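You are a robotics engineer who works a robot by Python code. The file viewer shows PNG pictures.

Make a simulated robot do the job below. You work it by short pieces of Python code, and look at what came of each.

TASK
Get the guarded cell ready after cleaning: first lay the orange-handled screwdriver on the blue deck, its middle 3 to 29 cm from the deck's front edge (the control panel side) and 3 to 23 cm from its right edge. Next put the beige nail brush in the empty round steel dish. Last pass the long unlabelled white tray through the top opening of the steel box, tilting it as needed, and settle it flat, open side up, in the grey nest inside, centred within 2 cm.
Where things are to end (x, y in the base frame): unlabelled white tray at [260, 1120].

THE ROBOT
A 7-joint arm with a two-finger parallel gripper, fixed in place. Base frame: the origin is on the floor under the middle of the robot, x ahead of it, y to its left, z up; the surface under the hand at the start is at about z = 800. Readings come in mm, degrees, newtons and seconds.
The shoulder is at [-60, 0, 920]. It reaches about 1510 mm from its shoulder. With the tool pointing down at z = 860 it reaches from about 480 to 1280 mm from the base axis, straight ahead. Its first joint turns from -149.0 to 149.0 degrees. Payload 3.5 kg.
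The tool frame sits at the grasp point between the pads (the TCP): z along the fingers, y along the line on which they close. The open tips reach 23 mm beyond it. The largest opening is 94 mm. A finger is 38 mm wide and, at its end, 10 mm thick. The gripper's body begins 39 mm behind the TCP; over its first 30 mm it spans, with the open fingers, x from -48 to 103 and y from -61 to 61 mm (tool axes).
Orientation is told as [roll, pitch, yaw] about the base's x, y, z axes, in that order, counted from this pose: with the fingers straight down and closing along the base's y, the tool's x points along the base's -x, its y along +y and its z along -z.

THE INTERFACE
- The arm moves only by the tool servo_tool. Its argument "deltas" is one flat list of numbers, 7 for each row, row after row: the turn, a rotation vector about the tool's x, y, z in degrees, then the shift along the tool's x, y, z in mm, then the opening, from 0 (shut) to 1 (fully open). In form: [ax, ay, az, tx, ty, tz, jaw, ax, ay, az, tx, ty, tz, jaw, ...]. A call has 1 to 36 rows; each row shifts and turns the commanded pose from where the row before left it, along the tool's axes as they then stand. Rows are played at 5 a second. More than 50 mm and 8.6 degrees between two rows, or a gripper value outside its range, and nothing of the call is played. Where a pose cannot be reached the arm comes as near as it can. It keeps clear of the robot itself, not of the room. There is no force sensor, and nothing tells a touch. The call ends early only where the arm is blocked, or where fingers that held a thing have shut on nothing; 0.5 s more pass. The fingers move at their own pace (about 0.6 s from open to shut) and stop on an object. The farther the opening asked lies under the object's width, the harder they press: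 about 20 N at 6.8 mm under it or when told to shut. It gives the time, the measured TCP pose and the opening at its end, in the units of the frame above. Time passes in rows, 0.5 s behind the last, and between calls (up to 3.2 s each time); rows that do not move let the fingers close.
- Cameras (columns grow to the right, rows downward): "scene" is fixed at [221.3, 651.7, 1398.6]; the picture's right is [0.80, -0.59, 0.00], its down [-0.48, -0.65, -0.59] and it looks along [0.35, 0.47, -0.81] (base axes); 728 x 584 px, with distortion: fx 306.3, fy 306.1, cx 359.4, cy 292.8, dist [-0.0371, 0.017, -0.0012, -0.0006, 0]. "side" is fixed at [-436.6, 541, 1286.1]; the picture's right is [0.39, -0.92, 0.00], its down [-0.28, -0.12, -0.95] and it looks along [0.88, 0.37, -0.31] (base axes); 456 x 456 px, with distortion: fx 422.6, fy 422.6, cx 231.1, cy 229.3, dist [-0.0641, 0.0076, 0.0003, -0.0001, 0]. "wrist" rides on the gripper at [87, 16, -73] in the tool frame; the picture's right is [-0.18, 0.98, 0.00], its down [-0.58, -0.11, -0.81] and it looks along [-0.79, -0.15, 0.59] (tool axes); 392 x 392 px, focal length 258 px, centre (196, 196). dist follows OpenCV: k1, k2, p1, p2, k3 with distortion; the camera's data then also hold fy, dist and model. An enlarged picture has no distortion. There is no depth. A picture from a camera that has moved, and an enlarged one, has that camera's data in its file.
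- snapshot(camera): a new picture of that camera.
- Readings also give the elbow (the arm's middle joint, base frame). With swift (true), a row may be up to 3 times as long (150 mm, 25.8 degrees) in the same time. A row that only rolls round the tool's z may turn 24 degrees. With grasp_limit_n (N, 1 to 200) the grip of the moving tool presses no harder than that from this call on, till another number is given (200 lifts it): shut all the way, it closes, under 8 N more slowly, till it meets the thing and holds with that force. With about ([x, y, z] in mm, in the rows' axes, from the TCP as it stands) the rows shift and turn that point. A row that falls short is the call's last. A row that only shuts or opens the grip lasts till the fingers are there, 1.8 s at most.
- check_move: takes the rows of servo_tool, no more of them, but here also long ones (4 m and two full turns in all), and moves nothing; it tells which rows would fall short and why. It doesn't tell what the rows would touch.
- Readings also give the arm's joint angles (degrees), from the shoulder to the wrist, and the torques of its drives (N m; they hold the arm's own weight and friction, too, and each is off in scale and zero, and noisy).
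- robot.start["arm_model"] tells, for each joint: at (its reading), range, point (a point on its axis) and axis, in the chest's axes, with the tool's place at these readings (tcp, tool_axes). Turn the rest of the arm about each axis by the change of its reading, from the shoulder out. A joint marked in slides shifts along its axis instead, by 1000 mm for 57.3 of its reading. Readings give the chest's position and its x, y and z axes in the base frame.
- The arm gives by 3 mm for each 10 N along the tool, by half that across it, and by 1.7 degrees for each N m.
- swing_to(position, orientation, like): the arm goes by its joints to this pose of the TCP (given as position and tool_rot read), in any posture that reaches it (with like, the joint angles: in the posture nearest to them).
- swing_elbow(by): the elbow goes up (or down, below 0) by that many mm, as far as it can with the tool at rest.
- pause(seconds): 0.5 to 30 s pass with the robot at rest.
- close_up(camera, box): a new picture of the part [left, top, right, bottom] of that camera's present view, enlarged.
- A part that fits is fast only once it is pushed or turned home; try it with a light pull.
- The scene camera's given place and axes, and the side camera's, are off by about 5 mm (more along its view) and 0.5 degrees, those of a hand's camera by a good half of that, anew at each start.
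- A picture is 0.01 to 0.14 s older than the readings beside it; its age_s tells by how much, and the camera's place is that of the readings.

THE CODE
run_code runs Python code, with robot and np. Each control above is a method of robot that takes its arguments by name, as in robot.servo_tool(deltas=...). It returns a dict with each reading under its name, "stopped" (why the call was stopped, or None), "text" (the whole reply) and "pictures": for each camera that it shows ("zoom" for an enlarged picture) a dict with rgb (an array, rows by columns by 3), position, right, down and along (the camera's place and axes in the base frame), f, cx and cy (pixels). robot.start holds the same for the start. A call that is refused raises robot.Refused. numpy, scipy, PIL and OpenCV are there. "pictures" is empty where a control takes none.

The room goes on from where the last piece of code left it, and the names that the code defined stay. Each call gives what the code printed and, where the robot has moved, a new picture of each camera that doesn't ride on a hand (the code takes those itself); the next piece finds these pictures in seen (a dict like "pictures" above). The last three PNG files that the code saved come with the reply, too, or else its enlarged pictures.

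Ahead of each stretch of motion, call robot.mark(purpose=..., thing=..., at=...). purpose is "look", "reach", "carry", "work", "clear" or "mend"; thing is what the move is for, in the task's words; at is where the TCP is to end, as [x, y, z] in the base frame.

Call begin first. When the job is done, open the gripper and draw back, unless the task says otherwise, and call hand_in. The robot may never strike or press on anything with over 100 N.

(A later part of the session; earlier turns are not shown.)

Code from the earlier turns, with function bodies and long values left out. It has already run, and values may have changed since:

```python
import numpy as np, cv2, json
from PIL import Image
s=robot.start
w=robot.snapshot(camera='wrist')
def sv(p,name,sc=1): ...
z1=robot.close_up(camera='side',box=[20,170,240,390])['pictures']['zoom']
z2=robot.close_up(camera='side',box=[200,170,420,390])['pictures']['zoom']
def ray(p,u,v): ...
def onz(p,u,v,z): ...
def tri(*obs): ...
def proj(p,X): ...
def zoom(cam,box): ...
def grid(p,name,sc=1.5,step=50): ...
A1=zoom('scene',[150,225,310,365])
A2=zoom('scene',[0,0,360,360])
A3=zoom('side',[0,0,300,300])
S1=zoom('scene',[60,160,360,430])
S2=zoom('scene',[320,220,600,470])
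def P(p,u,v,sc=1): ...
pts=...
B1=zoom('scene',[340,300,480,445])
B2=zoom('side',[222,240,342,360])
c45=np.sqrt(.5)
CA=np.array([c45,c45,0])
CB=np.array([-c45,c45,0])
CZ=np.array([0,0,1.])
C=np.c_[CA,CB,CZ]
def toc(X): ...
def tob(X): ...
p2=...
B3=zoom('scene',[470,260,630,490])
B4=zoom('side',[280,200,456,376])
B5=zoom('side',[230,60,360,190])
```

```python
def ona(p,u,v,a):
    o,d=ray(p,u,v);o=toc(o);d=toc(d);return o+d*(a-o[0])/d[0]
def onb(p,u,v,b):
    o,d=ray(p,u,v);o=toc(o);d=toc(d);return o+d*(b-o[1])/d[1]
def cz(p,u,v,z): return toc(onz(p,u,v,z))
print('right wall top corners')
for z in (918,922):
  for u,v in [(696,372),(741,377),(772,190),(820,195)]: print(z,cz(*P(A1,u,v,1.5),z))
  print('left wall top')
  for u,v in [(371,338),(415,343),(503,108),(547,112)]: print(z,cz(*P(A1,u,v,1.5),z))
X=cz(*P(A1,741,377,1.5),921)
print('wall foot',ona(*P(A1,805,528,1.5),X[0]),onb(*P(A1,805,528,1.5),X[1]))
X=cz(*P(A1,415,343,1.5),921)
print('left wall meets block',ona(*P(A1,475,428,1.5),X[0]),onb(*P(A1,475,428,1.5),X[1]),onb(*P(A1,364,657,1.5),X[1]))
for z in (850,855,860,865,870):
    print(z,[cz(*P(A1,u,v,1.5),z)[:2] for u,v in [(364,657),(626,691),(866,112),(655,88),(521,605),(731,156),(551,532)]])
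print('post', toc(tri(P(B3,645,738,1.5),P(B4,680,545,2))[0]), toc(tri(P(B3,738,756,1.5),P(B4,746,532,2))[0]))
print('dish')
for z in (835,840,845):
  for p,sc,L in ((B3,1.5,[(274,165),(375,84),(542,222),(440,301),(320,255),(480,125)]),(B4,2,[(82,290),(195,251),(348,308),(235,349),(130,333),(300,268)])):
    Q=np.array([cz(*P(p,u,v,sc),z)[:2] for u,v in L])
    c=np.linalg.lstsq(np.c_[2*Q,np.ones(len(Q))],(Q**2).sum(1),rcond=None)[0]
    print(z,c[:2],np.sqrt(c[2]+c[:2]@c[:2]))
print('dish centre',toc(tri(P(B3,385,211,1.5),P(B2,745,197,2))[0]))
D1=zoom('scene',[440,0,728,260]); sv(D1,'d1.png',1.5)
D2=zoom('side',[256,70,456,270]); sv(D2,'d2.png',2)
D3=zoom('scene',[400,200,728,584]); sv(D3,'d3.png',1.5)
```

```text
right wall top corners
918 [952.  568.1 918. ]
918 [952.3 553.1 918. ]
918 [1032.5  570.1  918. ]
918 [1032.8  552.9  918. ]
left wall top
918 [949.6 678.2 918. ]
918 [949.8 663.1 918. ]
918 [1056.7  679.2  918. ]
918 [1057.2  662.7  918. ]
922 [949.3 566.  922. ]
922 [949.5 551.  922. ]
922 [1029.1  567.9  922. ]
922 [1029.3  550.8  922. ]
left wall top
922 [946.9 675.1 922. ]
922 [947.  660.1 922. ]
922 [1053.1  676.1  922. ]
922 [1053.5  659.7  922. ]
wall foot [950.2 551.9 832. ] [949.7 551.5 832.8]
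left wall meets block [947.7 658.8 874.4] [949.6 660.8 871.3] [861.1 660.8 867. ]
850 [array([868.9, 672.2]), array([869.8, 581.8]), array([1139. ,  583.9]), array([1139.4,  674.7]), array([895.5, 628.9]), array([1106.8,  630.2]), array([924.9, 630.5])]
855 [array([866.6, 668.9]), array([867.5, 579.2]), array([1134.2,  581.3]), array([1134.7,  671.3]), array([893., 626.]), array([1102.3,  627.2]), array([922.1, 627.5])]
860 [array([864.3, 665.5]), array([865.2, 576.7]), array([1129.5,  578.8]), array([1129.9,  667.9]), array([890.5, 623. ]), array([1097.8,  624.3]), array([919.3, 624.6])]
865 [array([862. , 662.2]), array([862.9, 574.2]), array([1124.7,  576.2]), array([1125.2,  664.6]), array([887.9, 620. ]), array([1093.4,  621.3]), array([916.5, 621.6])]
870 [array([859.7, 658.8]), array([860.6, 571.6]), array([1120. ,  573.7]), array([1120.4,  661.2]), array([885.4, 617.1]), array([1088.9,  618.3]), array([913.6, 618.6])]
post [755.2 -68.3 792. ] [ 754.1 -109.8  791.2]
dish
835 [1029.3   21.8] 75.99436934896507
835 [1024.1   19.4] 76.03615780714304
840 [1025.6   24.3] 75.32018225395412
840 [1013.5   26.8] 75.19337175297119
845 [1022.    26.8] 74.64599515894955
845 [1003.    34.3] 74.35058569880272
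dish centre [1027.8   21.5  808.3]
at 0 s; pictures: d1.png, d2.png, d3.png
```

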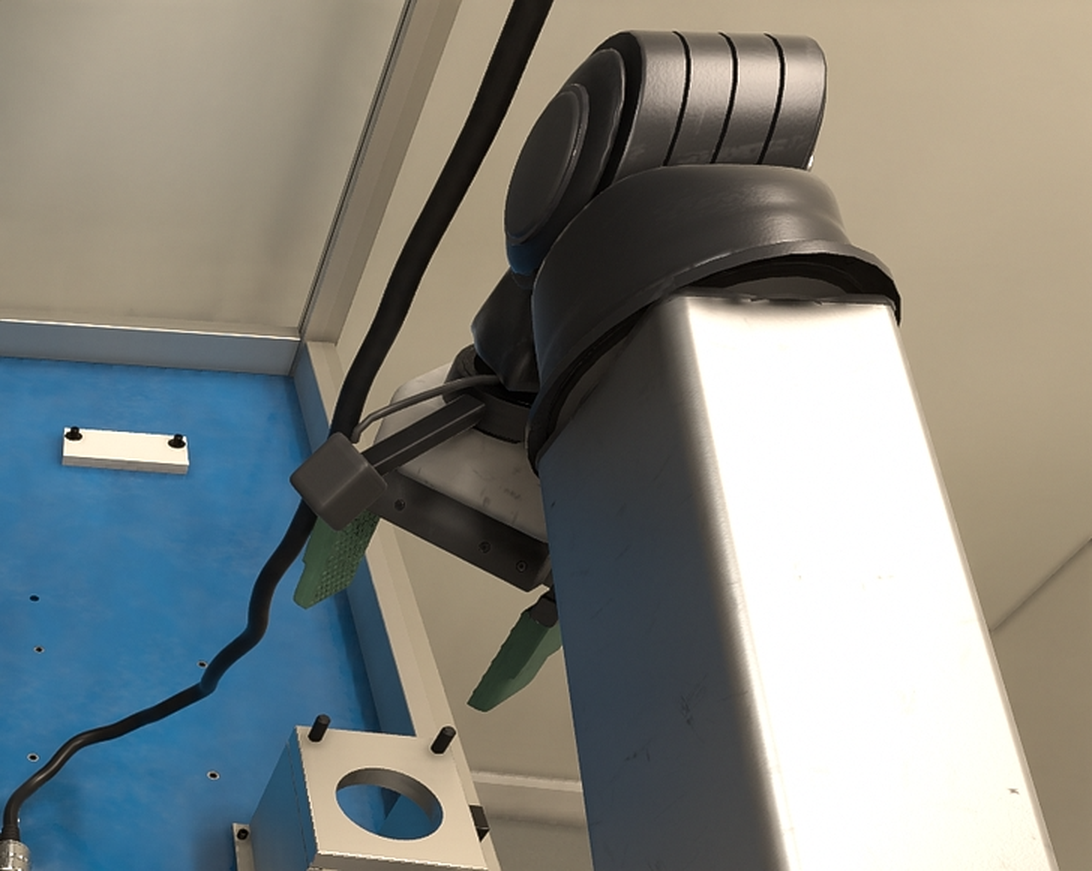

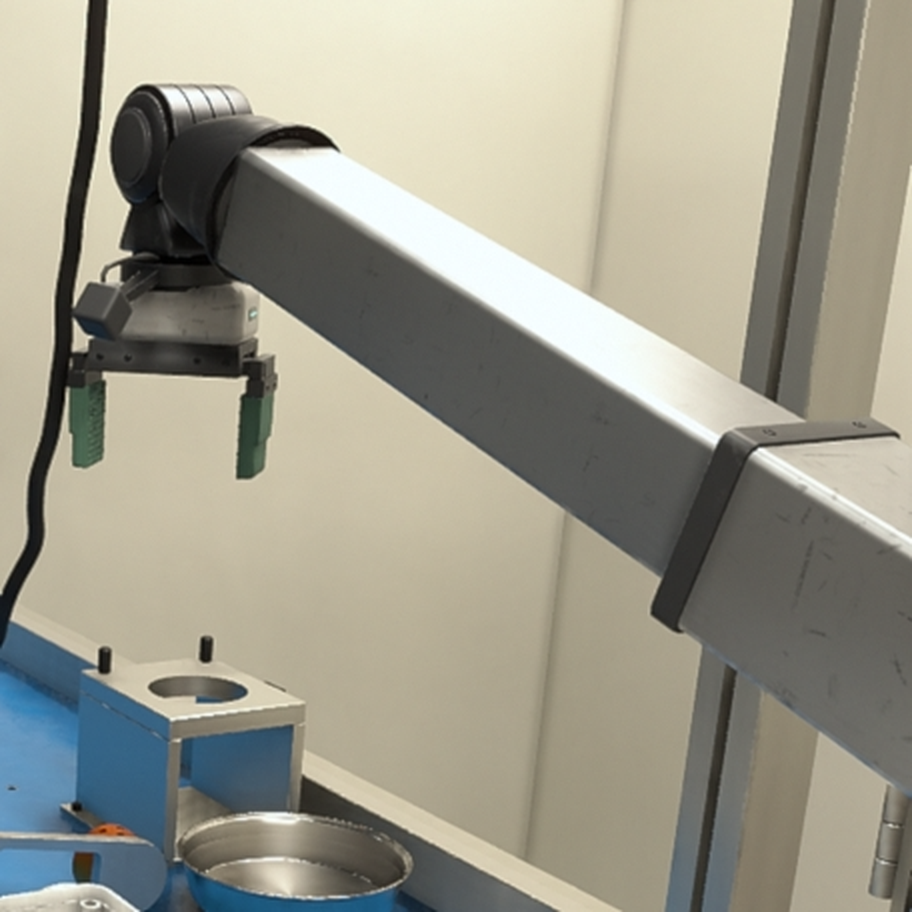

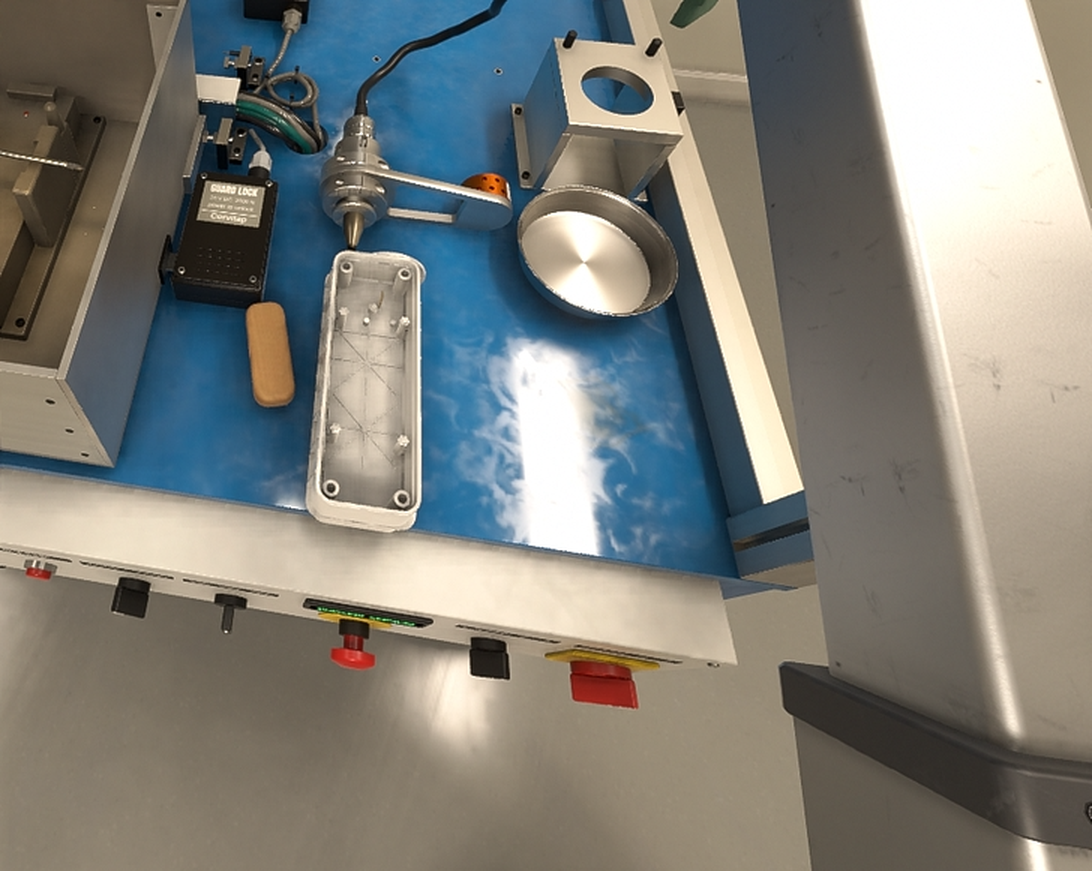

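```python
from scipy.spatial.transform import Rotation as Rot
am=s['arm_model'];chp=np.array(s['chest position']);cha=np.array(s['chest axes']).T
SH=chp+cha@np.array(am['point'][1]);WR=chp+cha@np.array(am['point'][5])
print('sh',SH,toc(SH),'wr',WR,'tcp',chp+cha@np.array(am['tcp']))
ax=(WR-SH)/np.linalg.norm(WR-SH);lf=np.cross(CZ,ax);lf/=np.linalg.norm(lf);up=np.cross(ax,lf)
def inb(X): return np.array([(X-WR)@ax,(X-WR)@lf,(X-WR)@up])
def sil(p,u,v):
    o,d=ray(p,u,v);o=inb(o);d=np.array([d@ax,d@lf,d@up])
    n=np.array([-d[2],d[1]]);n/=np.linalg.norm(n);c=n@o[1:]
    if c<0:n,c=-n,-c
    t=-(o[1:]@d[1:])/(d[1:]@d[1:])
    return np.round(n,3).tolist(),round(c,1),'sq half',round(c/np.abs(n).sum(),1),'at',round(o[0]+t*d[0])
for u,v in [(260,290),(450,425),(655,572),(690,635),(900,785),(655,618),(680,632)]: print('low',sil(*P(D2,u,v,2)))
for u,v in [(345,155),(560,279),(780,407),(905,438)]: print('top',sil(*P(D2,u,v,2)))
for u,v in [(543,495),(592,860),(900,330),(1052,860),(527,430),(900,300)]: print('scene',sil(*P(D1,u,v,1.5)))
print('corner top left',inb(tri(P(D1,680,302,1.5),P(B5,562,286,2))[0]))
print('corner top right',inb(tri(P(D1,892,306,1.5),P(B5,700,283,2))[0]))
print('cap',inb(tri(P(D1,546,158,1.5),P(B5,377,279,2))[0]))
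print('tip L',tri(P(D1,302,606,1.5),P(B5,303,780,2)))
print('tip R',tri(P(D1,477,709,1.5),P(B5,560,797,2)))
print('cam',tri(P(D1,338,481,1.5),P(B5,340,537,2)))
W0=w['pictures']['wrist']
for k,o in {'pinR':[P(D1,449,732,1.5),P(D2,207,638,2),P(W0,569,406,2.5)],'pinL':[P(D1,323,720,1.5),P(D2,105,649,2),P(W0,685,303,2.5)],
 'FL':[P(S2,456,82),P(z2,385,238,2),P(W0,501,124,2.5)],'FR':[P(S2,572,93),P(z2,508,224,2),P(W0,384,305,2.5)],
 'hole':[P(D1,213,775,1.5),P(z2,239,301,2),P(W0,778,192,2.5)]}.items():
    print(k,toc(tri(*o[:2])[0]),toc(tri(*o)[0]),tri(*o)[1])
# cable
for u,v in [(532,0),(440,210),(350,410),(290,540),(255,630),(208,685)]:
    best=min(((tri(P(D1,u,v,1.5),P(A3,uu,vv,2))) for uu,vv in np.array([np.interp(np.arange(0,720,2),[0,150,300,430,540,580,650,720],[862,848,836,820,803,800,775,697]),np.arange(0,720,2)]).T),key=lambda t:t[1][0])
    print('cable',toc(best[0]),best[1])
print('tcp cell',toc(s['position']))
```

```text
sh [-59.4   0.8 920.5] [-41.4  42.6 920.5] wr [ 715.   832.9 1281.9] tcp [ 715.   833.  1109.9]
low ([0.49, -0.872], np.float64(48.6), 'sq half', np.float64(35.7), 'at', -138)
low ([0.49, -0.872], np.float64(48.4), 'sq half', np.float64(35.5), 'at', -309)
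low ([0.49, -0.872], np.float64(48.7), 'sq half', np.float64(35.7), 'at', -453)
low ([0.505, -0.863], np.float64(61.0), 'sq half', np.float64(44.6), 'at', -487)
low ([0.504, -0.864], np.float64(59.8), 'sq half', np.float64(43.7), 'at', -597)
low ([0.509, -0.861], np.float64(63.9), 'sq half', np.float64(46.6), 'at', -469)
low ([0.507, -0.862], np.float64(62.4), 'sq half', np.float64(45.6), 'at', -483)
top ([-0.386, 0.922], np.float64(34.0), 'sq half', np.float64(26.0), 'at', -134)
top ([-0.386, 0.923], np.float64(34.1), 'sq half', np.float64(26.0), 'at', -311)
top ([-0.386, 0.922], np.float64(33.8), 'sq half', np.float64(25.8), 'at', -451)
top ([-0.369, 0.929], np.float64(46.8), 'sq half', np.float64(36.1), 'at', -506)
scene ([0.817, -0.577], np.float64(48.3), 'sq half', np.float64(34.7), 'at', -122)
scene ([0.817, -0.576], np.float64(48.6), 'sq half', np.float64(34.9), 'at', -259)
scene ([-0.648, 0.762], np.float64(38.8), 'sq half', np.float64(27.5), 'at', -113)
scene ([-0.65, 0.76], np.float64(38.0), 'sq half', np.float64(27.0), 'at', -280)
scene ([0.82, -0.572], np.float64(50.3), 'sq half', np.float64(36.1), 'at', -92)
scene ([-0.644, 0.765], np.float64(40.4), 'sq half', np.float64(28.7), 'at', -103)
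corner top left [-97.6  26.8  22.7]
corner top right [-94.6 -34.5  22.3]
cap [ 15.4  33.  -10.6]
tip L (array([ 706.5,  892.6, 1078.4]), [1.7, 1.7])
tip R (array([ 706.6,  786.2, 1078.5]), [2.0, 2.0])
cam (array([ 625.4,  857.3, 1185.4]), [2.8, 2.8])
pinR [1244.3  -41.2  919.3] [1234.9  -37.4  923.8] [4.2, 2.3, 3.0]
pinL [1241.5   47.5  921. ] [1235.4   48.9  923.6] [4.3, 1.9, 2.8]
FL [1123.6   59.4  902.6] [1118.6   60.3  905.5] [3.2, 1.6, 3.2]
FR [1129.4  -51.9  898.6] [1120.4  -47.6  904.5] [3.9, 2.8, 3.6]
hole [1320.9   82.9  791.6] [1314.8   83.8  794.2] [4.7, 1.7, 3.2]
cable [1084.8  154.2 1323.7] [0.2, 0.2]
cable [1089.9  155.6 1267.2] [0.1, 0.1]
cable [1110.6  153.5 1188. ] [0.0, 0.0]
cable [1135.1  150.7 1113.2] [0.0, 0.0]
cable [1171.7  140.4 1035.8] [0.0, 0.0]
cable [1107.7  173.1 1040.9] [0.1, 0.1]
tcp cell [1094.4   84.9 1108. ]
at 0 s; pictures: none, as the robot has not moved
```

```python
print('arc',toc(tri(P(B1,610,72,1.5),P(B2,365,188,2))[0]))
print('lid frame right face from side cam, on a=750:')
for u,v in [(246,797),(215,500),(188,265),(158,0),(203,275),(175,42)]: print(ona(*P(A3,u,v,2),750))
print('bolt',toc(tri(P(A2,176,198,1.5),P(A3,201,332,2))[0]),tri(P(A2,176,198,1.5),P(A3,201,332,2))[1])
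for u,v in [(260,822),(449,567),(400,580),(262,757),(60,0),(0,40),(0,625),(0,665)]: print('frame',onb(*P(A2,u,v,1.5),687))
print('box BL top',cz(*P(A2,482,441,1.5),1001.5))
print('tray rim')
for z in (864,867):
  print(z,[cz(*P(B1,u,v,1.5),z)[:2] for u,v in [(463,110),(440,400),(417,690),(697,130),(697,400),(696,720),(520,70),(650,87),(470,744),(640,773)]])
  print(z,[cz(*P(B2,u,v,2),z)[:2] for u,v in [(238,230),(540,490),(445,199),(770,440),(270,209),(600,503),(750,473)]])
print('flange',[cz(*P(B1,u,v,1.5),825)[:2] for u,v in [(444,150),(391,730),(450,786),(640,812),(686,780)]])
print('front face z',[ona(*P(B2,u,v,2),a) for u,v,a in [(660,492,742),(660,621,742),(660,634,738),(660,708,744)]])
print('brush')
for z in (818,822,826):
  print(z,[cz(*P(B1,u,v,1.5),z)[:2] for u,v in [(233,245),(251,440),(334,235),(361,430),(278,207),(308,470)]])
  print(z,[cz(*P(B2,u,v,2),z)[:2] for u,v in [(110,405),(285,530),(175,407),(315,492),(90,432),(235,530)]])
E1=zoom('scene',[385,290,455,350]); sv(E1,'e1.png',1.3)
E2=zoom('side',[235,245,305,315]); sv(E2,'e2.png',2)
E3=zoom('side',[55,215,165,305]); sv(E3,'e3.png',2)
```

```text
arc [965.8 224.7 869.7]
lid frame right face from side cam, on a=750:
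[ 750.   686.4 1028.8]
[ 750.   683.9 1190.4]
[ 750.   683.2 1302.8]
[ 750.   682.4 1415.6]
[ 750.   677.  1298.3]
[ 750.   677.3 1398.9]
bolt [ 938.8  678.6 1269.5] [1.5, 1.5]
frame [ 750.1  687.  1032.4]
frame [ 957.2  687.  1033.1]
frame [ 917.7  687.  1057.8]
frame [ 777.9  687.  1056.7]
frame [ 954.2  687.  1332.2]
frame [ 921.4  687.  1326.9]
frame [ 758.4  687.  1185. ]
frame [ 746.4  687.  1174.5]
box BL top [1147.6  775.7 1001.5]
tray rim
864 [array([950.3, 277.7]), array([844.4, 276.5]), array([757.6, 275.6]), array([954.3, 198. ]), array([856.3, 197.7]), array([761.2, 197.7]), array([969.6, 259.3]), array([969.3, 214.2]), array([745.5, 259.7]), array([745. , 212.9])]
864 [array([955.7, 271.1]), array([759.3, 270.2]), array([953.1, 194.5]), array([760.6, 193.6]), array([967.8, 253.5]), array([746.4, 258.7]), array([745.7, 210.4])]
867 [array([948.5, 277.8]), array([843.1, 276.7]), array([756.8, 275.8]), array([952.4, 198.6]), array([855. , 198.3]), array([760.4, 198.3]), array([967.6, 259.5]), array([967.4, 214.7]), array([744.8, 260. ]), array([744.3, 213.4])]
867 [array([949.4, 274.1]), array([754.4, 273.2]), array([946.8, 198. ]), array([755.7, 197.2]), array([961.4, 256.6]), array([741.7, 261.8]), array([740.9, 213.8])]
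flange [array([956.6, 281.2]), array([755.3, 280.1]), array([742.4, 261.4]), array([743.6, 206. ]), array([754.4, 192.8])]
front face z [array([742. , 242.3, 866.3]), array([742. , 239.6, 825.3]), array([738. , 242.1, 823.9]), array([744. , 236.4, 795.5])]
brush
818 [array([910.8, 351.9]), array([840.6, 335. ]), array([920.1, 316.9]), array([849.5, 299.3]), array([928.2, 338.2]), array([833.3, 315. ])]
818 [array([937.7, 324.8]), array([840.9, 308.4]), array([928.4, 305.7]), array([859.1, 289.3]), array([922.5, 338.2]), array([846.6, 322.3])]
822 [array([908.8, 351.6]), array([839.1, 334.8]), array([918. , 316.8]), array([847.9, 299.3]), array([926.1, 337.9]), array([831.8, 314.9])]
822 [array([930.4, 327.9]), array([834.4, 311.6]), array([921.1, 309. ]), array([852.4, 292.7]), array([915.2, 341.2]), array([840. , 325.5])]
826 [array([906.7, 351.2]), array([837.5, 334.6]), array([915.9, 316.7]), array([846.3, 299.4]), array([924. , 337.7]), array([830.3, 314.9])]
826 [array([923., 331.]), array([827.8, 314.9]), array([913.8, 312.3]), array([845.7, 296.2]), array([908. , 344.2]), array([833.4, 328.6])]
at 0 s; pictures: e1.png, e2.png, e3.png
```

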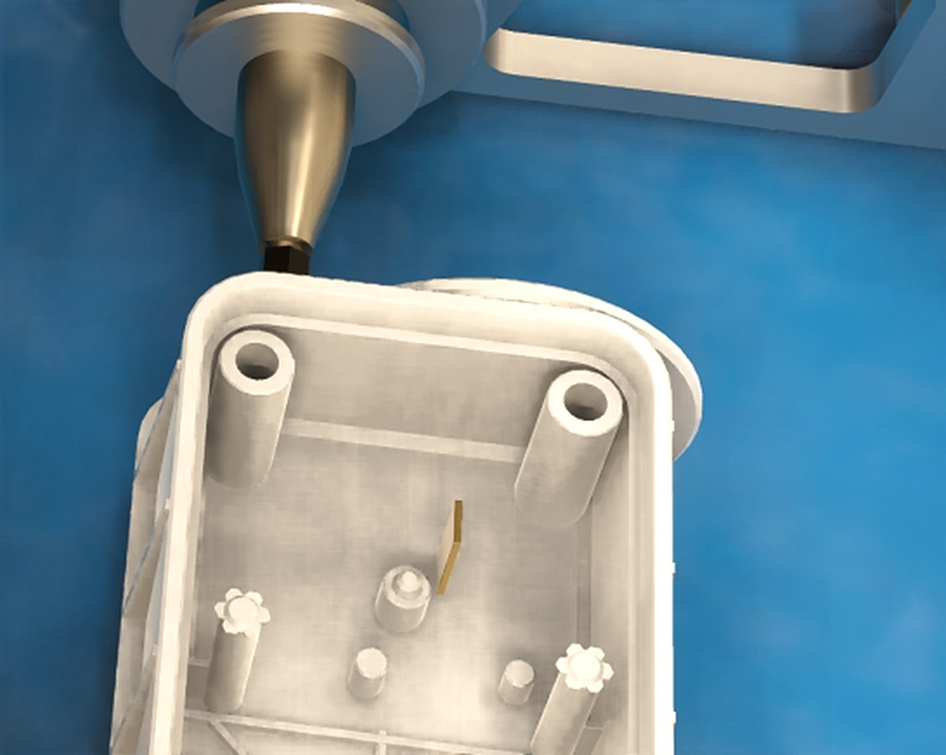

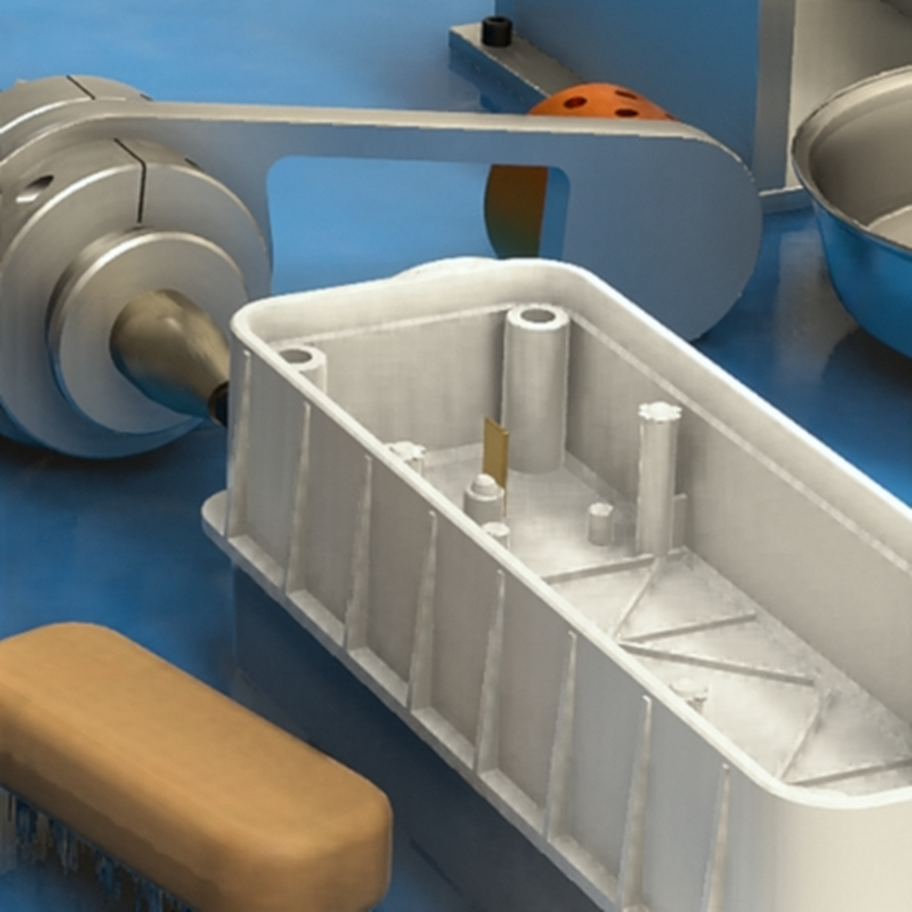

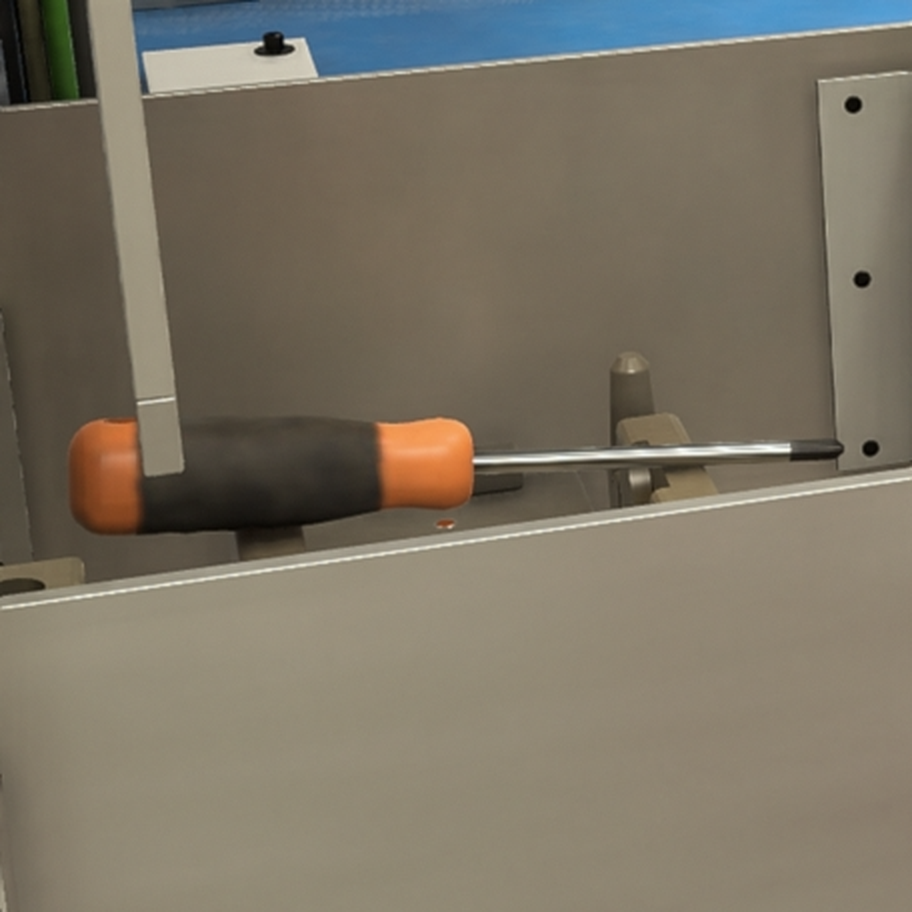

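```python
print('dot',toc(tri(P(A1,731,156,1.5),P(E3,445,524,2))[0]))
print('sd',[ona(*P(E3,u,v,2),a) for u,v,a in [(843,449,983),(475,461,981),(380,423,981),(380,509,981),(270,417,980),(270,528,980),(70,477,979),(445,418,981),(445,509,981)]])
from scipy.interpolate import CubicSpline,PchipInterpolator
R0=np.diag([-1.,1,-1])
def Rof(rpy): return Rot.from_euler('xyz',rpy,degrees=True).as_matrix()@R0
def Rc(yaw,ta=0,tb=0):
    # yaw about z, then lean about the cell's a and b axes
    return Rot.from_rotvec(np.radians(ta*CA+tb*CB)).as_matrix()@Rot.from_euler('z',yaw,degrees=True).as_matrix()@R0
from scipy.optimize import least_squares
def par(R,y0):
    return least_squares(lambda x:Rot.from_matrix(Rc(*x).T@R).as_rotvec(),[y0,0,0]).x
last=s; jaw=1.0
def cur():
    return np.r_[toc(last['position']),par(Rof(last['tool_rot']),last['tool_rot'][2]),jaw]
def plan(wps,v=36,wv=7,start=None,ramp=3):
    W=np.array([cur() if start is None else start]+[list(x) for x in wps],float)
    d=np.maximum(np.linalg.norm(np.diff(W[:,:3],axis=0),axis=1)/v,np.linalg.norm(np.diff(W[:,3:6],axis=0),axis=1)/wv)+1e-3
    t=np.r_[0,np.cumsum(d)];f=PchipInterpolator(t,W)
    tt=np.linspace(0,t[-1],1500);Q=f(tt)
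    c=np.r_[0,np.cumsum(np.maximum(np.linalg.norm(np.diff(Q[:,:3],axis=0),axis=1)/v,np.linalg.norm(np.diff(Q[:,3:6],axis=0),axis=1)/wv)+1e-9)]
    n=1
    while True:
        i=np.arange(n);sp=np.minimum(1,np.minimum(i+1,n-i)/(ramp+1))
        if sp.sum()>=c[-1]:break
        n+=1
    Q=np.vstack([W[0],f(np.interp(np.cumsum(sp)/sp.sum()*c[-1],c,tt))])
    rows=[]
    for q0,q1 in zip(Q[:-1],Q[1:]):
        Ra,Rb=Rc(*q0[3:6]),Rc(*q1[3:6])
        rows.append(np.r_[np.degrees(Rot.from_matrix(Ra.T@Rb).as_rotvec()),Ra.T@tob(q1[:3]-q0[:3]),np.clip(q1[6],0,1)])
    return np.array(rows),Q
def boomgap(q,top=1008,half=35):
    wr=q[:3]-172*toc(Rc(*q[3:6])[:,2]);sh=toc(SH);d=wr-sh;L=np.linalg.norm(d);d/=L
    l=np.cross([0,0,1],d);l/=np.linalg.norm(l);u=np.cross(d,l)
    E=np.array([[752,b,top] for b in range(435,780,2)]+[[a,435,top] for a in range(752,1145,2)])-sh
    E=E[E@d<L]
    gl=np.abs(E@l)-half;gu=-(E@u)-half
    return float(np.min(np.where((gl>0)&(gu>0),np.hypot(gl,gu),np.maximum(gl,gu))))
def play(rows,**k):
    global last,jaw
    r=robot.servo_tool(deltas=[float(x) for x in np.ravel(rows)],**k)
    last=r;jaw=float(np.array(rows)[-1][6])
    print('stopped',r['stopped'],'cell',cur(),'w',r['width'],'q',r['joint angles'],'tq',r['joint torques'])
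    return r
def chk(rows): print(robot.check_move(deltas=[float(x) for x in np.ravel(rows)])['text'])
rows,Q=plan([(1030,76,1108,0,0,0,.85),(950,130,1108,18,0,0,.7),(935,380,1100,85,4,0,.7),(970,570,1075,128,11,0,.7),(977,620,1025,135,12,0,.7)],v=40,wv=7.8)
print(len(rows));print(np.c_[Q,[boomgap(q) for q in Q]]);print(toc(Rc(135,12,0).T))
chk(rows)
```

```text
dot [1081.1  612.   876.2]
sd [array([983. , 507.7, 919.6]), array([981. , 609. , 932.2]), array([981. , 632.6, 946.8]), array([981. , 634.9, 922.1]), array([980. , 660.3, 953. ]), array([980. , 663.4, 921.6]), array([979. , 710.9, 944.1]), array([981. , 615.7, 945.7]), array([981. , 618. , 919.4])]
24
[[1094.4   84.9 1108.    -0.    -0.1   -0.     1.   350.4]
 [1085.1   81.8 1108.    -0.    -0.1   -0.     1.   352.9]
 [1066.1   77.7 1108.    -0.    -0.1   -0.     0.9  356.6]
 [1036.8   76.  1108.    -0.    -0.    -0.     0.9  359.6]
 [ 999.2   84.5 1108.     2.9    0.     0.     0.8  356.5]
 [ 967.5  105.5 1108.    10.1    0.     0.     0.7  344.7]
 [ 950.2  128.9 1108.    17.7    0.     0.     0.7  330. ]
 [ 946.5  154.2 1107.9   25.3    0.1    0.     0.7  313.4]
 [ 943.4  180.5 1107.5   32.9    0.3    0.     0.7  296.5]
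 [ 940.9  207.7 1106.9   40.5    0.6    0.     0.7  279.4]
 [ 938.9  235.6 1106.1   48.1    1.     0.     0.7  262.3]
 [ 937.4  264.3 1105.2   55.7    1.5    0.     0.7  245.4]
 [ 936.3  293.5 1104.    63.3    2.1    0.     0.7  228.9]
 [ 935.5  323.4 1102.7   70.9    2.8    0.     0.7  213.1]
 [ 935.1  353.7 1101.3   78.5    3.4    0.     0.7  198.2]
 [ 935.   384.4 1099.8   86.1    4.1    0.     0.7  184.6]
 [ 937.6  415.  1098.    93.6    5.     0.     0.7  172.6]
 [ 942.7  445.5 1095.6  101.2    6.2    0.     0.7  161.9]
 [ 949.5  476.8 1092.4  108.7    7.5    0.     0.7  151.9]
 [ 957.3  509.6 1088.   116.2    8.9    0.     0.7  142.6]
 [ 965.5  545.6 1081.2  123.6   10.3    0.     0.7  132.8]
 [ 971.8  581.8 1068.9  129.9   11.3    0.     0.7  119.4]
 [ 974.7  602.1 1048.1  132.8   11.7    0.     0.7  102.1]
 [ 976.2  614.  1032.7  134.3   11.9    0.     0.7   89.6]
 [ 977.   620.  1025.   135.    12.     0.     0.7   83.4]]
[[-0.  -1.  -0.2]
 [-1.   0.   0. ]
 [ 0.   0.2 -1. ]]
would fall short: row 9, 10, 11, 12 (row 9: the arm would meet the robot's body; short by 9.0 mm and 3.0 degrees; another posture of the arm reaches the last pose)
at 0 s; pictures: scene, side
```

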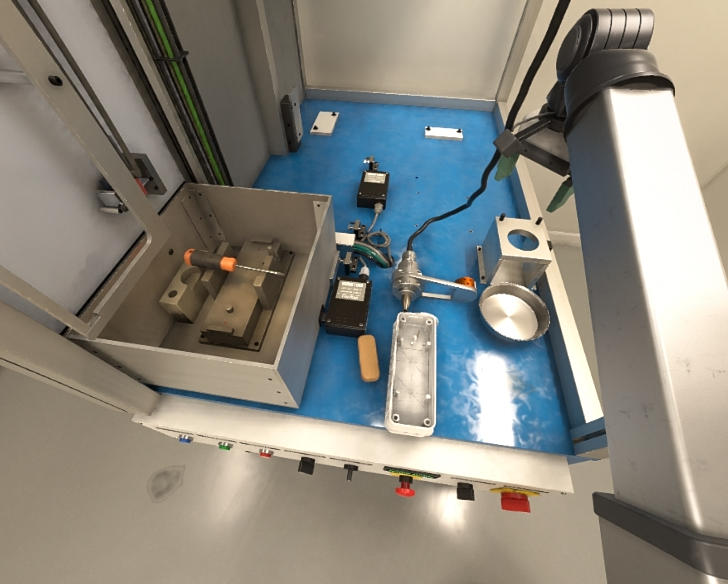

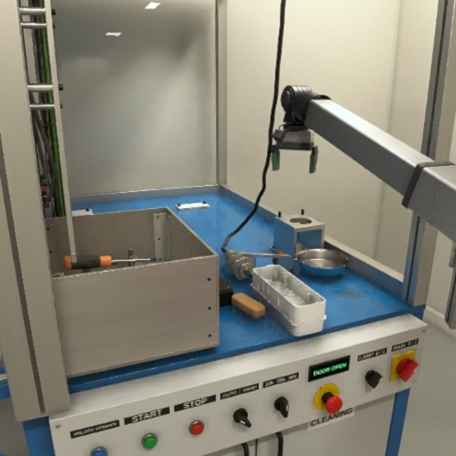

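```python
def ok(rows):
    t=robot.check_move(deltas=[float(x) for x in np.ravel(rows)])['text'];print(t);return 'would fall short: row' not in t
rows,Q=plan([(1030,76,1104,0,0,0,.85),(950,130,1088,18,0,-4,.7),(938,380,1078,85,4,-3,.7),(970,570,1062,128,11,0,.7),(977,618,1025,135,12,0,.7)],v=40,wv=7.8)
if ok(rows):
    robot.mark(purpose='reach',thing='orange-handled screwdriver',at=tob([978,640,950]).round().tolist())
    play(rows)
    W1=robot.snapshot(camera='wrist')['pictures']['wrist'];sv(W1,'w1.png',2.5)
    F1=zoom('side',[20,90,240,310]);sv(F1,'f1.png',2)
    F2=zoom('scene',[60,60,400,400]);sv(F2,'f2.png',1.5)
```

```text
every row is in reach
stopped None cell [ 977.6  617.5 1026.9  134.7   12.2    0.1    0.7] w 65.9 q [-72.7, 103.6, 17.2, 19.7, 10.9, -97.6, -60.0] tq [-0.39, 45.79, 8.71, 3.35, 0.05, 0.78, -0.36]
at 6 s; pictures: scene, side, w1.png, f1.png, f2.png
```

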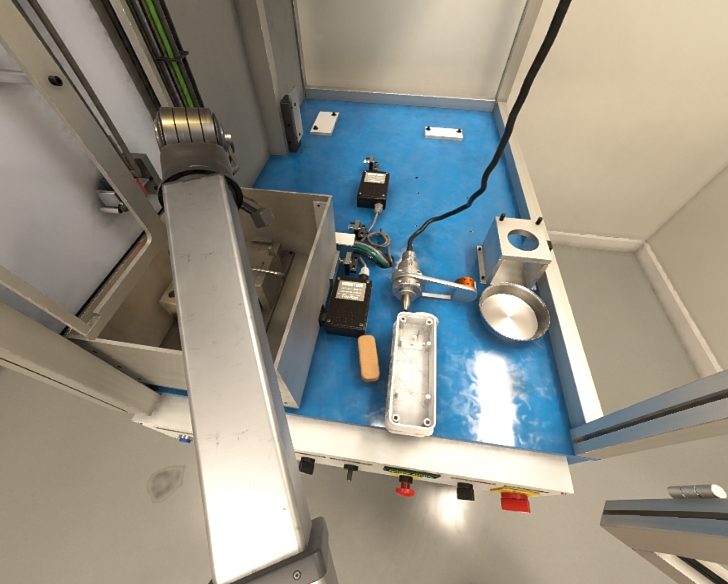

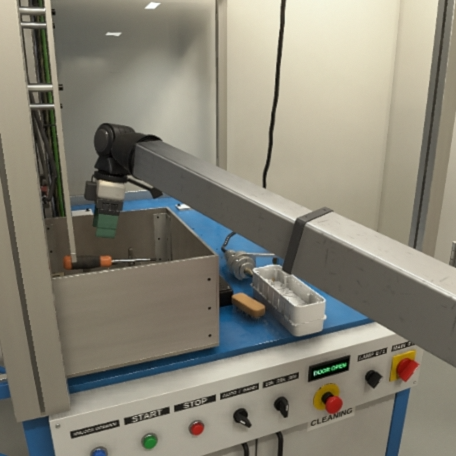

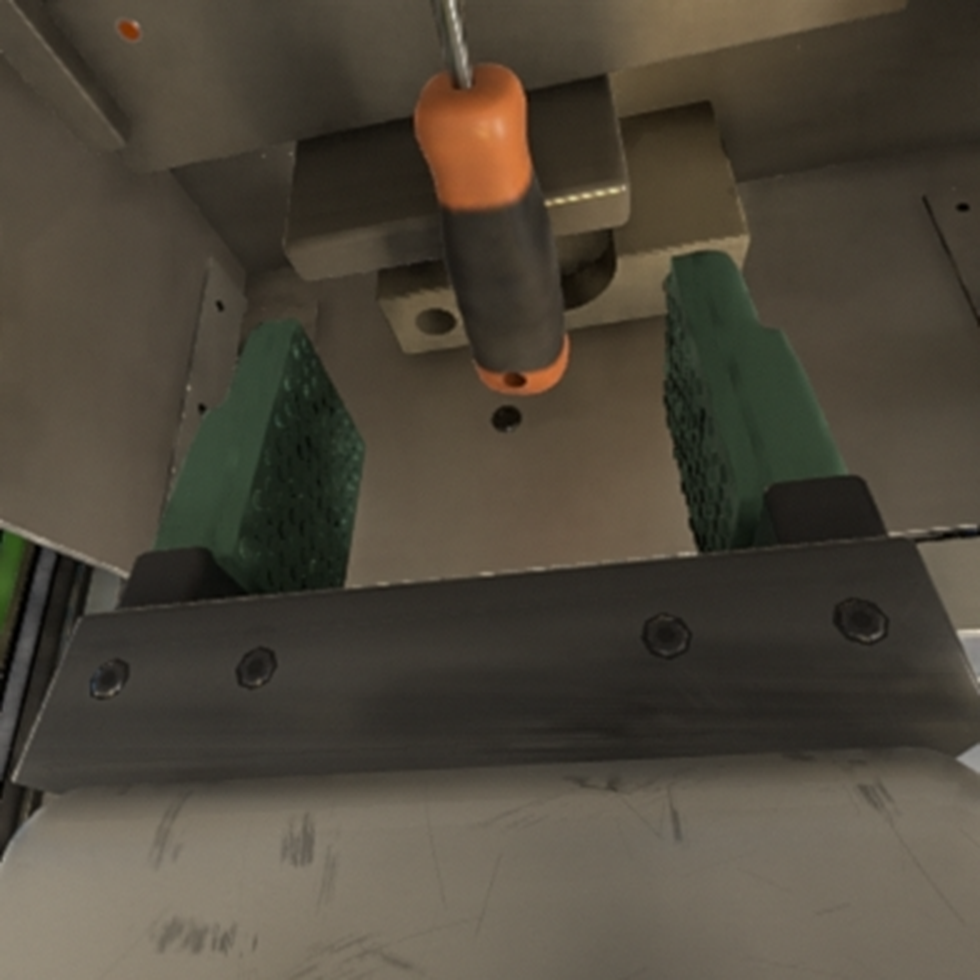

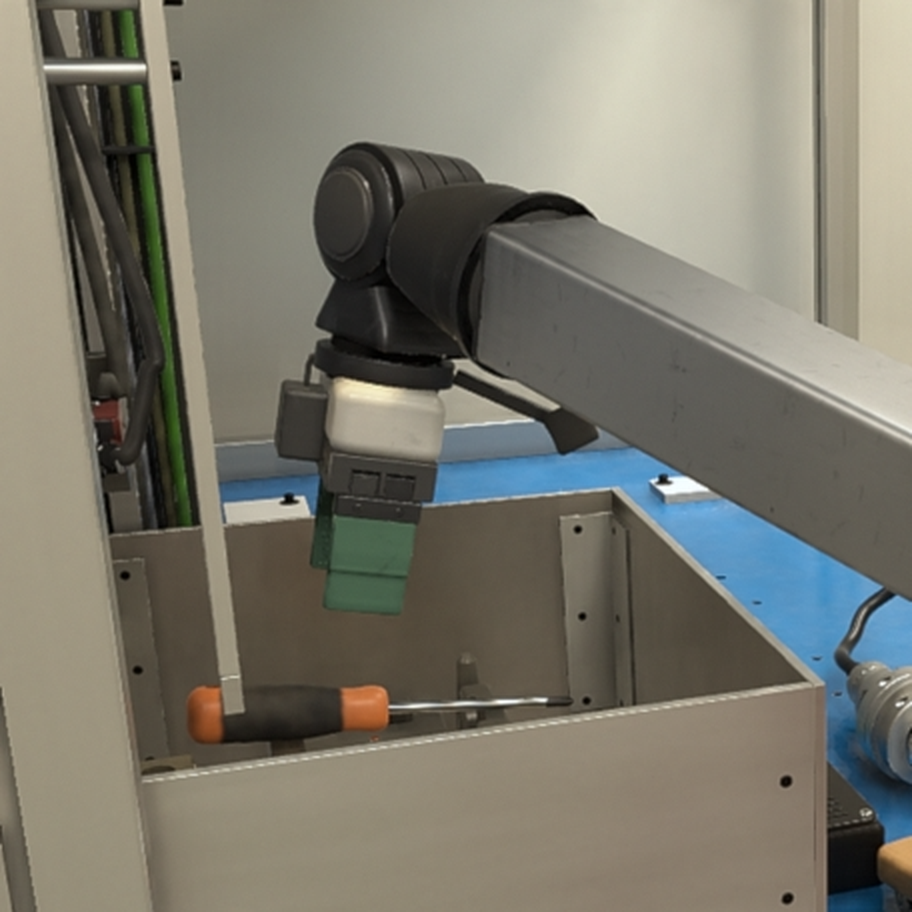

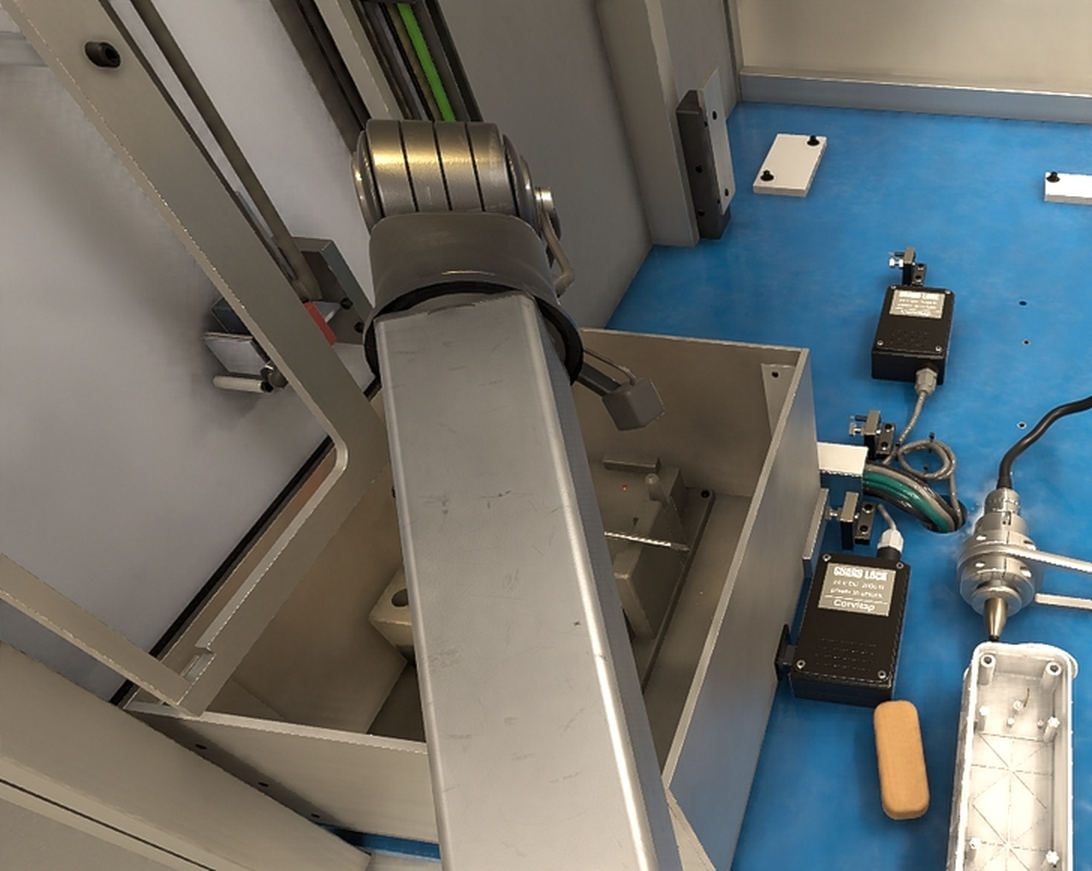

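```python
sn=robot.snapshot(camera='wrist');print(sn.keys(), W1['position'],sn['pictures']['wrist']['position'])
def camR(p): return np.c_[p['right'],p['down'],p['along']]
Rm=Rof(s['tool_rot']).T@camR(W0); tm=Rof(s['tool_rot']).T@(W0['position']-np.array(s['position']));print(tm)
def toolof(p):
    R=camR(p)@Rm.T;return p['position']-R@tm,R
print(toc(toolof(W1)[0]),par(toolof(W1)[1],135))
p3={'dot':[P(A1,731,156,1.5),P(E3,445,524,2),P(W1,129,30,2.5)],
'shaft':[P(A1,584,251,1.5),P(E3,473,461,2),P(W1,463,83,2.5)],
'hang hole':[P(A1,307,163,1.5),P(E3,120,420,2),P(W1,515,380,2.5)],
'blk hole':[P(A1,192,427,1.5),P(E3,8,587,2)],
'wall screw':[P(A1,179,167,1.5),P(W1,507,418,2.5)],
'lw FR':[P(A1,415,343,1.5),P(W1,626,190,2.5)],
'lw FL':[P(A1,372,338,1.5),P(W1,627,222,2.5)],
'lw BL':[P(A1,503,108,1.5),P(W1,303,278,2.5)],
'lw BR':[P(A1,547,112,1.5),P(W1,283,245,2.5)],
'blk FR':[P(A1,215,493,1.5),P(W1,746,236,2.5)],
'nest FL':[P(A1,364,657,1.5),P(W1,908,7,2.5)],
}
for k,o in p3.items():
    X,e=tri(*o);print(k,toc(X),e)
def kind(p): 
    if np.allclose(p['position'],A1['position']):return 0
    if np.allclose(p['position'],A3['position']):return 1
    return 2
def corr(p,x):
    k=kind(p);dx=x[6*k:6*k+6];R=camR(p);q=dict(p)
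    q['position']=p['position']+R@dx[:3];R=R@Rot.from_rotvec(np.radians(dx[3:])).as_matrix()
    q['right'],q['down'],q['along']=R.T;return q
free=[pts[k] for k in ['box FR top','box BR top','hole1','hole2','hole3','brk hole','sd tip']]+[p2[k] for k in ['boss BL','boss BR','boss FR','star BR','star FR']]+list(p3.values())+[
 [P(S2,456,82),P(z2,385,238,2),P(W0,501,124,2.5)],[P(S2,572,93),P(z2,508,224,2),P(W0,384,305,2.5)],[P(D1,213,775,1.5),P(z2,239,301,2),P(W0,778,192,2.5)],
 [P(D1,449,732,1.5),P(D2,207,638,2),P(W0,569,406,2.5)],[P(D1,323,720,1.5),P(D2,105,649,2),P(W0,685,303,2.5)]]
T0=toolof(W0);T1=toolof(W1)
# points on the hand: (prior in tool frame, sigma, observations)
for o in [P(F1,324,609,2),P(F1,403,615,2)]:
    oo,d=ray(*o);oo=T1[1].T@(oo-T1[0]);d=T1[1].T@d;print('tip in tool',oo+d*(43-oo[1])/d[1])
for o,y in [(P(W1,672,257,2.5),33),(P(W1,298,321,2.5),-33),(P(W1,365,445,2.5),-33)]:
    oo,d=ray(*o);oo=T1[1].T@(oo-T1[0]);d=T1[1].T@d;print('tip in tool w',oo+d*(23-oo[2])/d[2])
scr=[[P(W0,861,620,2.5),P(B5,336,607,2)],[P(W0,666,636,2.5),P(B5,380,609,2),P(D1,400,505,1.5)],[P(W0,257,667,2.5),P(B5,486,614,2),P(D1,485,547,1.5)],[P(W0,109,679,2.5),P(B5,532,617,2),P(D1,521,566,1.5)]]
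for o in scr: print('screw',T0[1].T@(tri(*o)[0]-T0[0]),tri(*o)[1])
```

```text
dict_keys(['stopped', 'text', 'taken', 'pictures']) [ 313.5 1043.8 1080.8] [ 313.5 1043.8 1080.8]
[ 87.3  15.3 -73.8]
[ 975.5  617.2 1027.1] [134.7  12.2   0. ]
dot [1078.1  611.9  877.5] [3.1, 2.3, 1.5]
shaft [979.  610.5 935.2] [2.8, 2.2, 1.1]
hang hole [982.1 697.3 958.9] [3.2, 2.0, 1.7]
blk hole [905.2 718.2 935.8] [12.5, 12.5]
wall screw [992.5 756.5 939.4] [1.7, 1.7]
lw FR [940.5 652.9 931.2] [0.3, 0.3]
lw FL [940.2 666.6 930.5] [1.2, 1.2]
lw BL [1045.6  669.2  928.3] [1.7, 1.7]
lw BR [1042.3  650.   933. ] [1.3, 1.3]
blk FR [893.2 710.1 902.4] [0.6, 0.6]
nest FL [854.1 650.5 882.2] [0.1, 0.1]
tip in tool [-18.6  43.   23.4]
tip in tool [20.3 43.  23.2]
tip in tool w [17.9 33.7 23. ]
tip in tool w [ 16.9 -34.4  23. ]
tip in tool w [-19.5 -34.2  23. ]
screw [ 10.9  44.6 -41.4] [0.4, 0.4]
screw [ 22.   23.8 -45.2] [2.4, 2.7, 3.5]
screw [ 26.7 -20.  -46.8] [2.0, 3.7, 3.0]
screw [ 26.8 -37.6 -46.6] [2.2, 4.1, 3.0]
at 6 s; pictures: none, as the robot has not moved
```

```python
p3.pop('blk hole')
free=[o for o in free if not (o[-1][0] is E3 and o[-1][1]<10)]+scr[1:]
def kn(T,x): return T[0]+T[1]@np.array(x,float)
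known=[(kn(T1,[-19,43,23]),P(F1,324,609,2)),(kn(T1,[19,43,23]),P(F1,403,615,2)),
(kn(T1,[18,33.5,23]),P(W1,672,257,2.5)),(kn(T1,[18,-33.5,23]),P(W1,298,321,2.5)),(kn(T1,[-18,-33.5,23]),P(W1,365,445,2.5)),
(kn(T0,[18,47.5,23]),P(W0,757,243,2.5)),(kn(T0,[18,-47.5,23]),P(W0,229,331,2.5)),(kn(T0,[-18,-47.5,23]),P(W0,308,453,2.5)),
(kn(T0,[18,52,23]),P(B5,303,779,2)),(kn(T0,[18,-52,23]),P(B5,560,797,2)),(kn(T0,[18,52,23]),P(D1,300,604,1.5)),(kn(T0,[18,-52,23]),P(D1,477,708,1.5))]
def rres(o,X,x):
    q=corr(o[0],x);oo,d=ray(q,o[1],o[2]);r=X-oo;L=np.linalg.norm(r);e=r-(r@d)*d
    return e/(0.7+L*0.0005)
def res(x):
    out=list(x/np.array([5,5,8,.5,.5,.5]*2+[2.5,2.5,4,.3,.3,.3]))
    for o in free:
        X,_=tri(*[(corr(p,x),u,v) for p,u,v in o])
        for oo in o: out+=list(rres(oo,X,x))
    for X,o in known: out+=list(rres(o,X,x))
    return np.array(out)
sol=least_squares(res,np.zeros(18),loss='soft_l1');XC=sol.x;print(XC.reshape(3,6).round(2).tolist(),np.sqrt(np.mean(sol.fun**2)))
def PC(p,u,v,sc=1): return (corr(p,XC),(u+.5)/sc-.5,(v+.5)/sc-.5)
def cc(o): return [(corr(p,XC),u,v) for p,u,v in o]
for D in (pts,p2,p3):
    for k,o in D.items():
        X,e=tri(*cc(o));print(k,toc(X),e)
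```

```text
[[-0.2, 1.62, -3.97, -0.31, 0.14, -0.03], [0.84, -0.54, -5.92, 0.09, 0.0, -0.3], [0.15, -0.19, 0.13, 0.25, -0.03, 0.06]] 0.2422151079797204
box FR top [ 753.7  439.6 1004. ] [0.1, 0.1]
box BR top [1137.   439.8 1002.4] [0.1, 0.1]
box FR bot [753.  438.3 811.1] [0.4, 0.4]
hole1 [752.9 457.7 959.3] [0.1, 0.1]
hole2 [753.3 457.9 899. ] [0.1, 0.1]
hole3 [752.7 457.3 838.6] [0.4, 0.4]
brk hole [1130.9  469.   979.3] [0.2, 0.2]
sd tip [978.  509.1 922.3] [0.4, 0.4]
sd shaft start [976.8 610.2 934.4] [0.2, 0.2]
sd end [974.4 712.6 946.7] [1.3, 1.3]
pin top [1036.3  557.6  936.3] [0.3, 0.3]
stand pin [1221.1  -30.9  923. ] [0.3, 0.3]
stand corner FL [1112.4   61.8  909.5] [0.7, 0.7]
stand corner FR [1116.2  -47.2  907.3] [0.1, 0.1]
lid frame bottom front [ 745.4  686.7 1030.9] [0.5, 0.5]
boss BL [946.4 262.5 863.7] [0.7, 0.7]
boss BR [946.2 209.5 864. ] [0.2, 0.2]
boss FR [750.5 209.2 865.3] [0.3, 0.3]
star BR [898.3 208.8 863.9] [0.1, 0.1]
star FR [794.5 208.2 863.3] [0.1, 0.1]
star BL [899.7 261.9 863.7] [0.4, 0.4]
star FL [796.5 260.2 861.8] [0.8, 0.8]
mid pin [920.5 234.2 842.6] [0.2, 0.2]
rib c [867.1 234.6 835.1] [1.2, 1.2]
dot [1076.2  611.3  876.5] [0.1, 0.3, 0.2]
shaft [977.5 610.5 934. ] [0.3, 0.3, 0.2]
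hang hole [980.8 697.9 957.3] [0.5, 0.2, 0.5]
wall screw [992.3 760.5 933.9] [0.3, 0.3]
lw FR [939.5 656.2 924.8] [0.6, 0.6]
lw FL [939.1 670.1 924.3] [0.3, 0.3]
lw BL [1049.   675.   918.9] [0.3, 0.3]
lw BR [1046.5  656.3  922.5] [0.1, 0.1]
blk FR [891.1 713.6 896.4] [0.3, 0.3]
nest FL [851.  652.8 876.3] [0.4, 0.4]
at 6 s; pictures: none, as the robot has not moved
```

```python
def now():
    p=robot.snapshot(camera='wrist')['pictures']['wrist'];t,R=toolof(p)
    a=np.r_[toc(t),par(R,last['tool_rot'][2]),jaw];return (a+cur())/2
def still(j,n=1): return np.array([[0,0,0,0,0,0,j]]*n,float)
rows,Q=plan([(976.5,637,992,135,10.5,0,.62),(976.5,645,950,135,10,0,.55)],v=24,start=now(),ramp=2)
print(np.c_[Q,[boomgap(q) for q in Q]])
if ok(rows):
    play(np.vstack([rows,still(.5),still(0)]))
    W2=robot.snapshot(camera='wrist')['pictures']['wrist'];sv(W2,'w2.png',2.5)
    F1b=zoom('side',[40,130,240,330]);sv(F1b,'f1.png',2)
```

```text
[[ 976.6  617.4 1027.   134.7   12.2    0.1    0.7   85.1]
 [ 976.5  621.5 1021.5  134.8   11.8    0.1    0.7   80.8]
 [ 976.5  629.1 1009.9  134.9   11.1    0.     0.7   71.9]
 [ 976.5  637.4  990.8  135.    10.5    0.     0.6   57.8]
 [ 976.5  642.5  970.6  135.    10.1    0.     0.6   43.3]
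 [ 976.5  644.6  956.9  135.    10.     0.     0.6   33.2]
 [ 976.5  645.   950.   135.    10.     0.     0.6   28.1]]
every row is in reach
stopped None cell [976.4 643.7 950.5 135.2  10.    0.    0. ] w 32.7 q [-74.2, 99.8, 17.2, 19.7, 8.8, -94.8, -59.9] tq [-0.79, 47.69, 6.6, 1.2, -0.01, 0.78, -0.49]
at 9 s; pictures: scene, side, w2.png, f1.png
```

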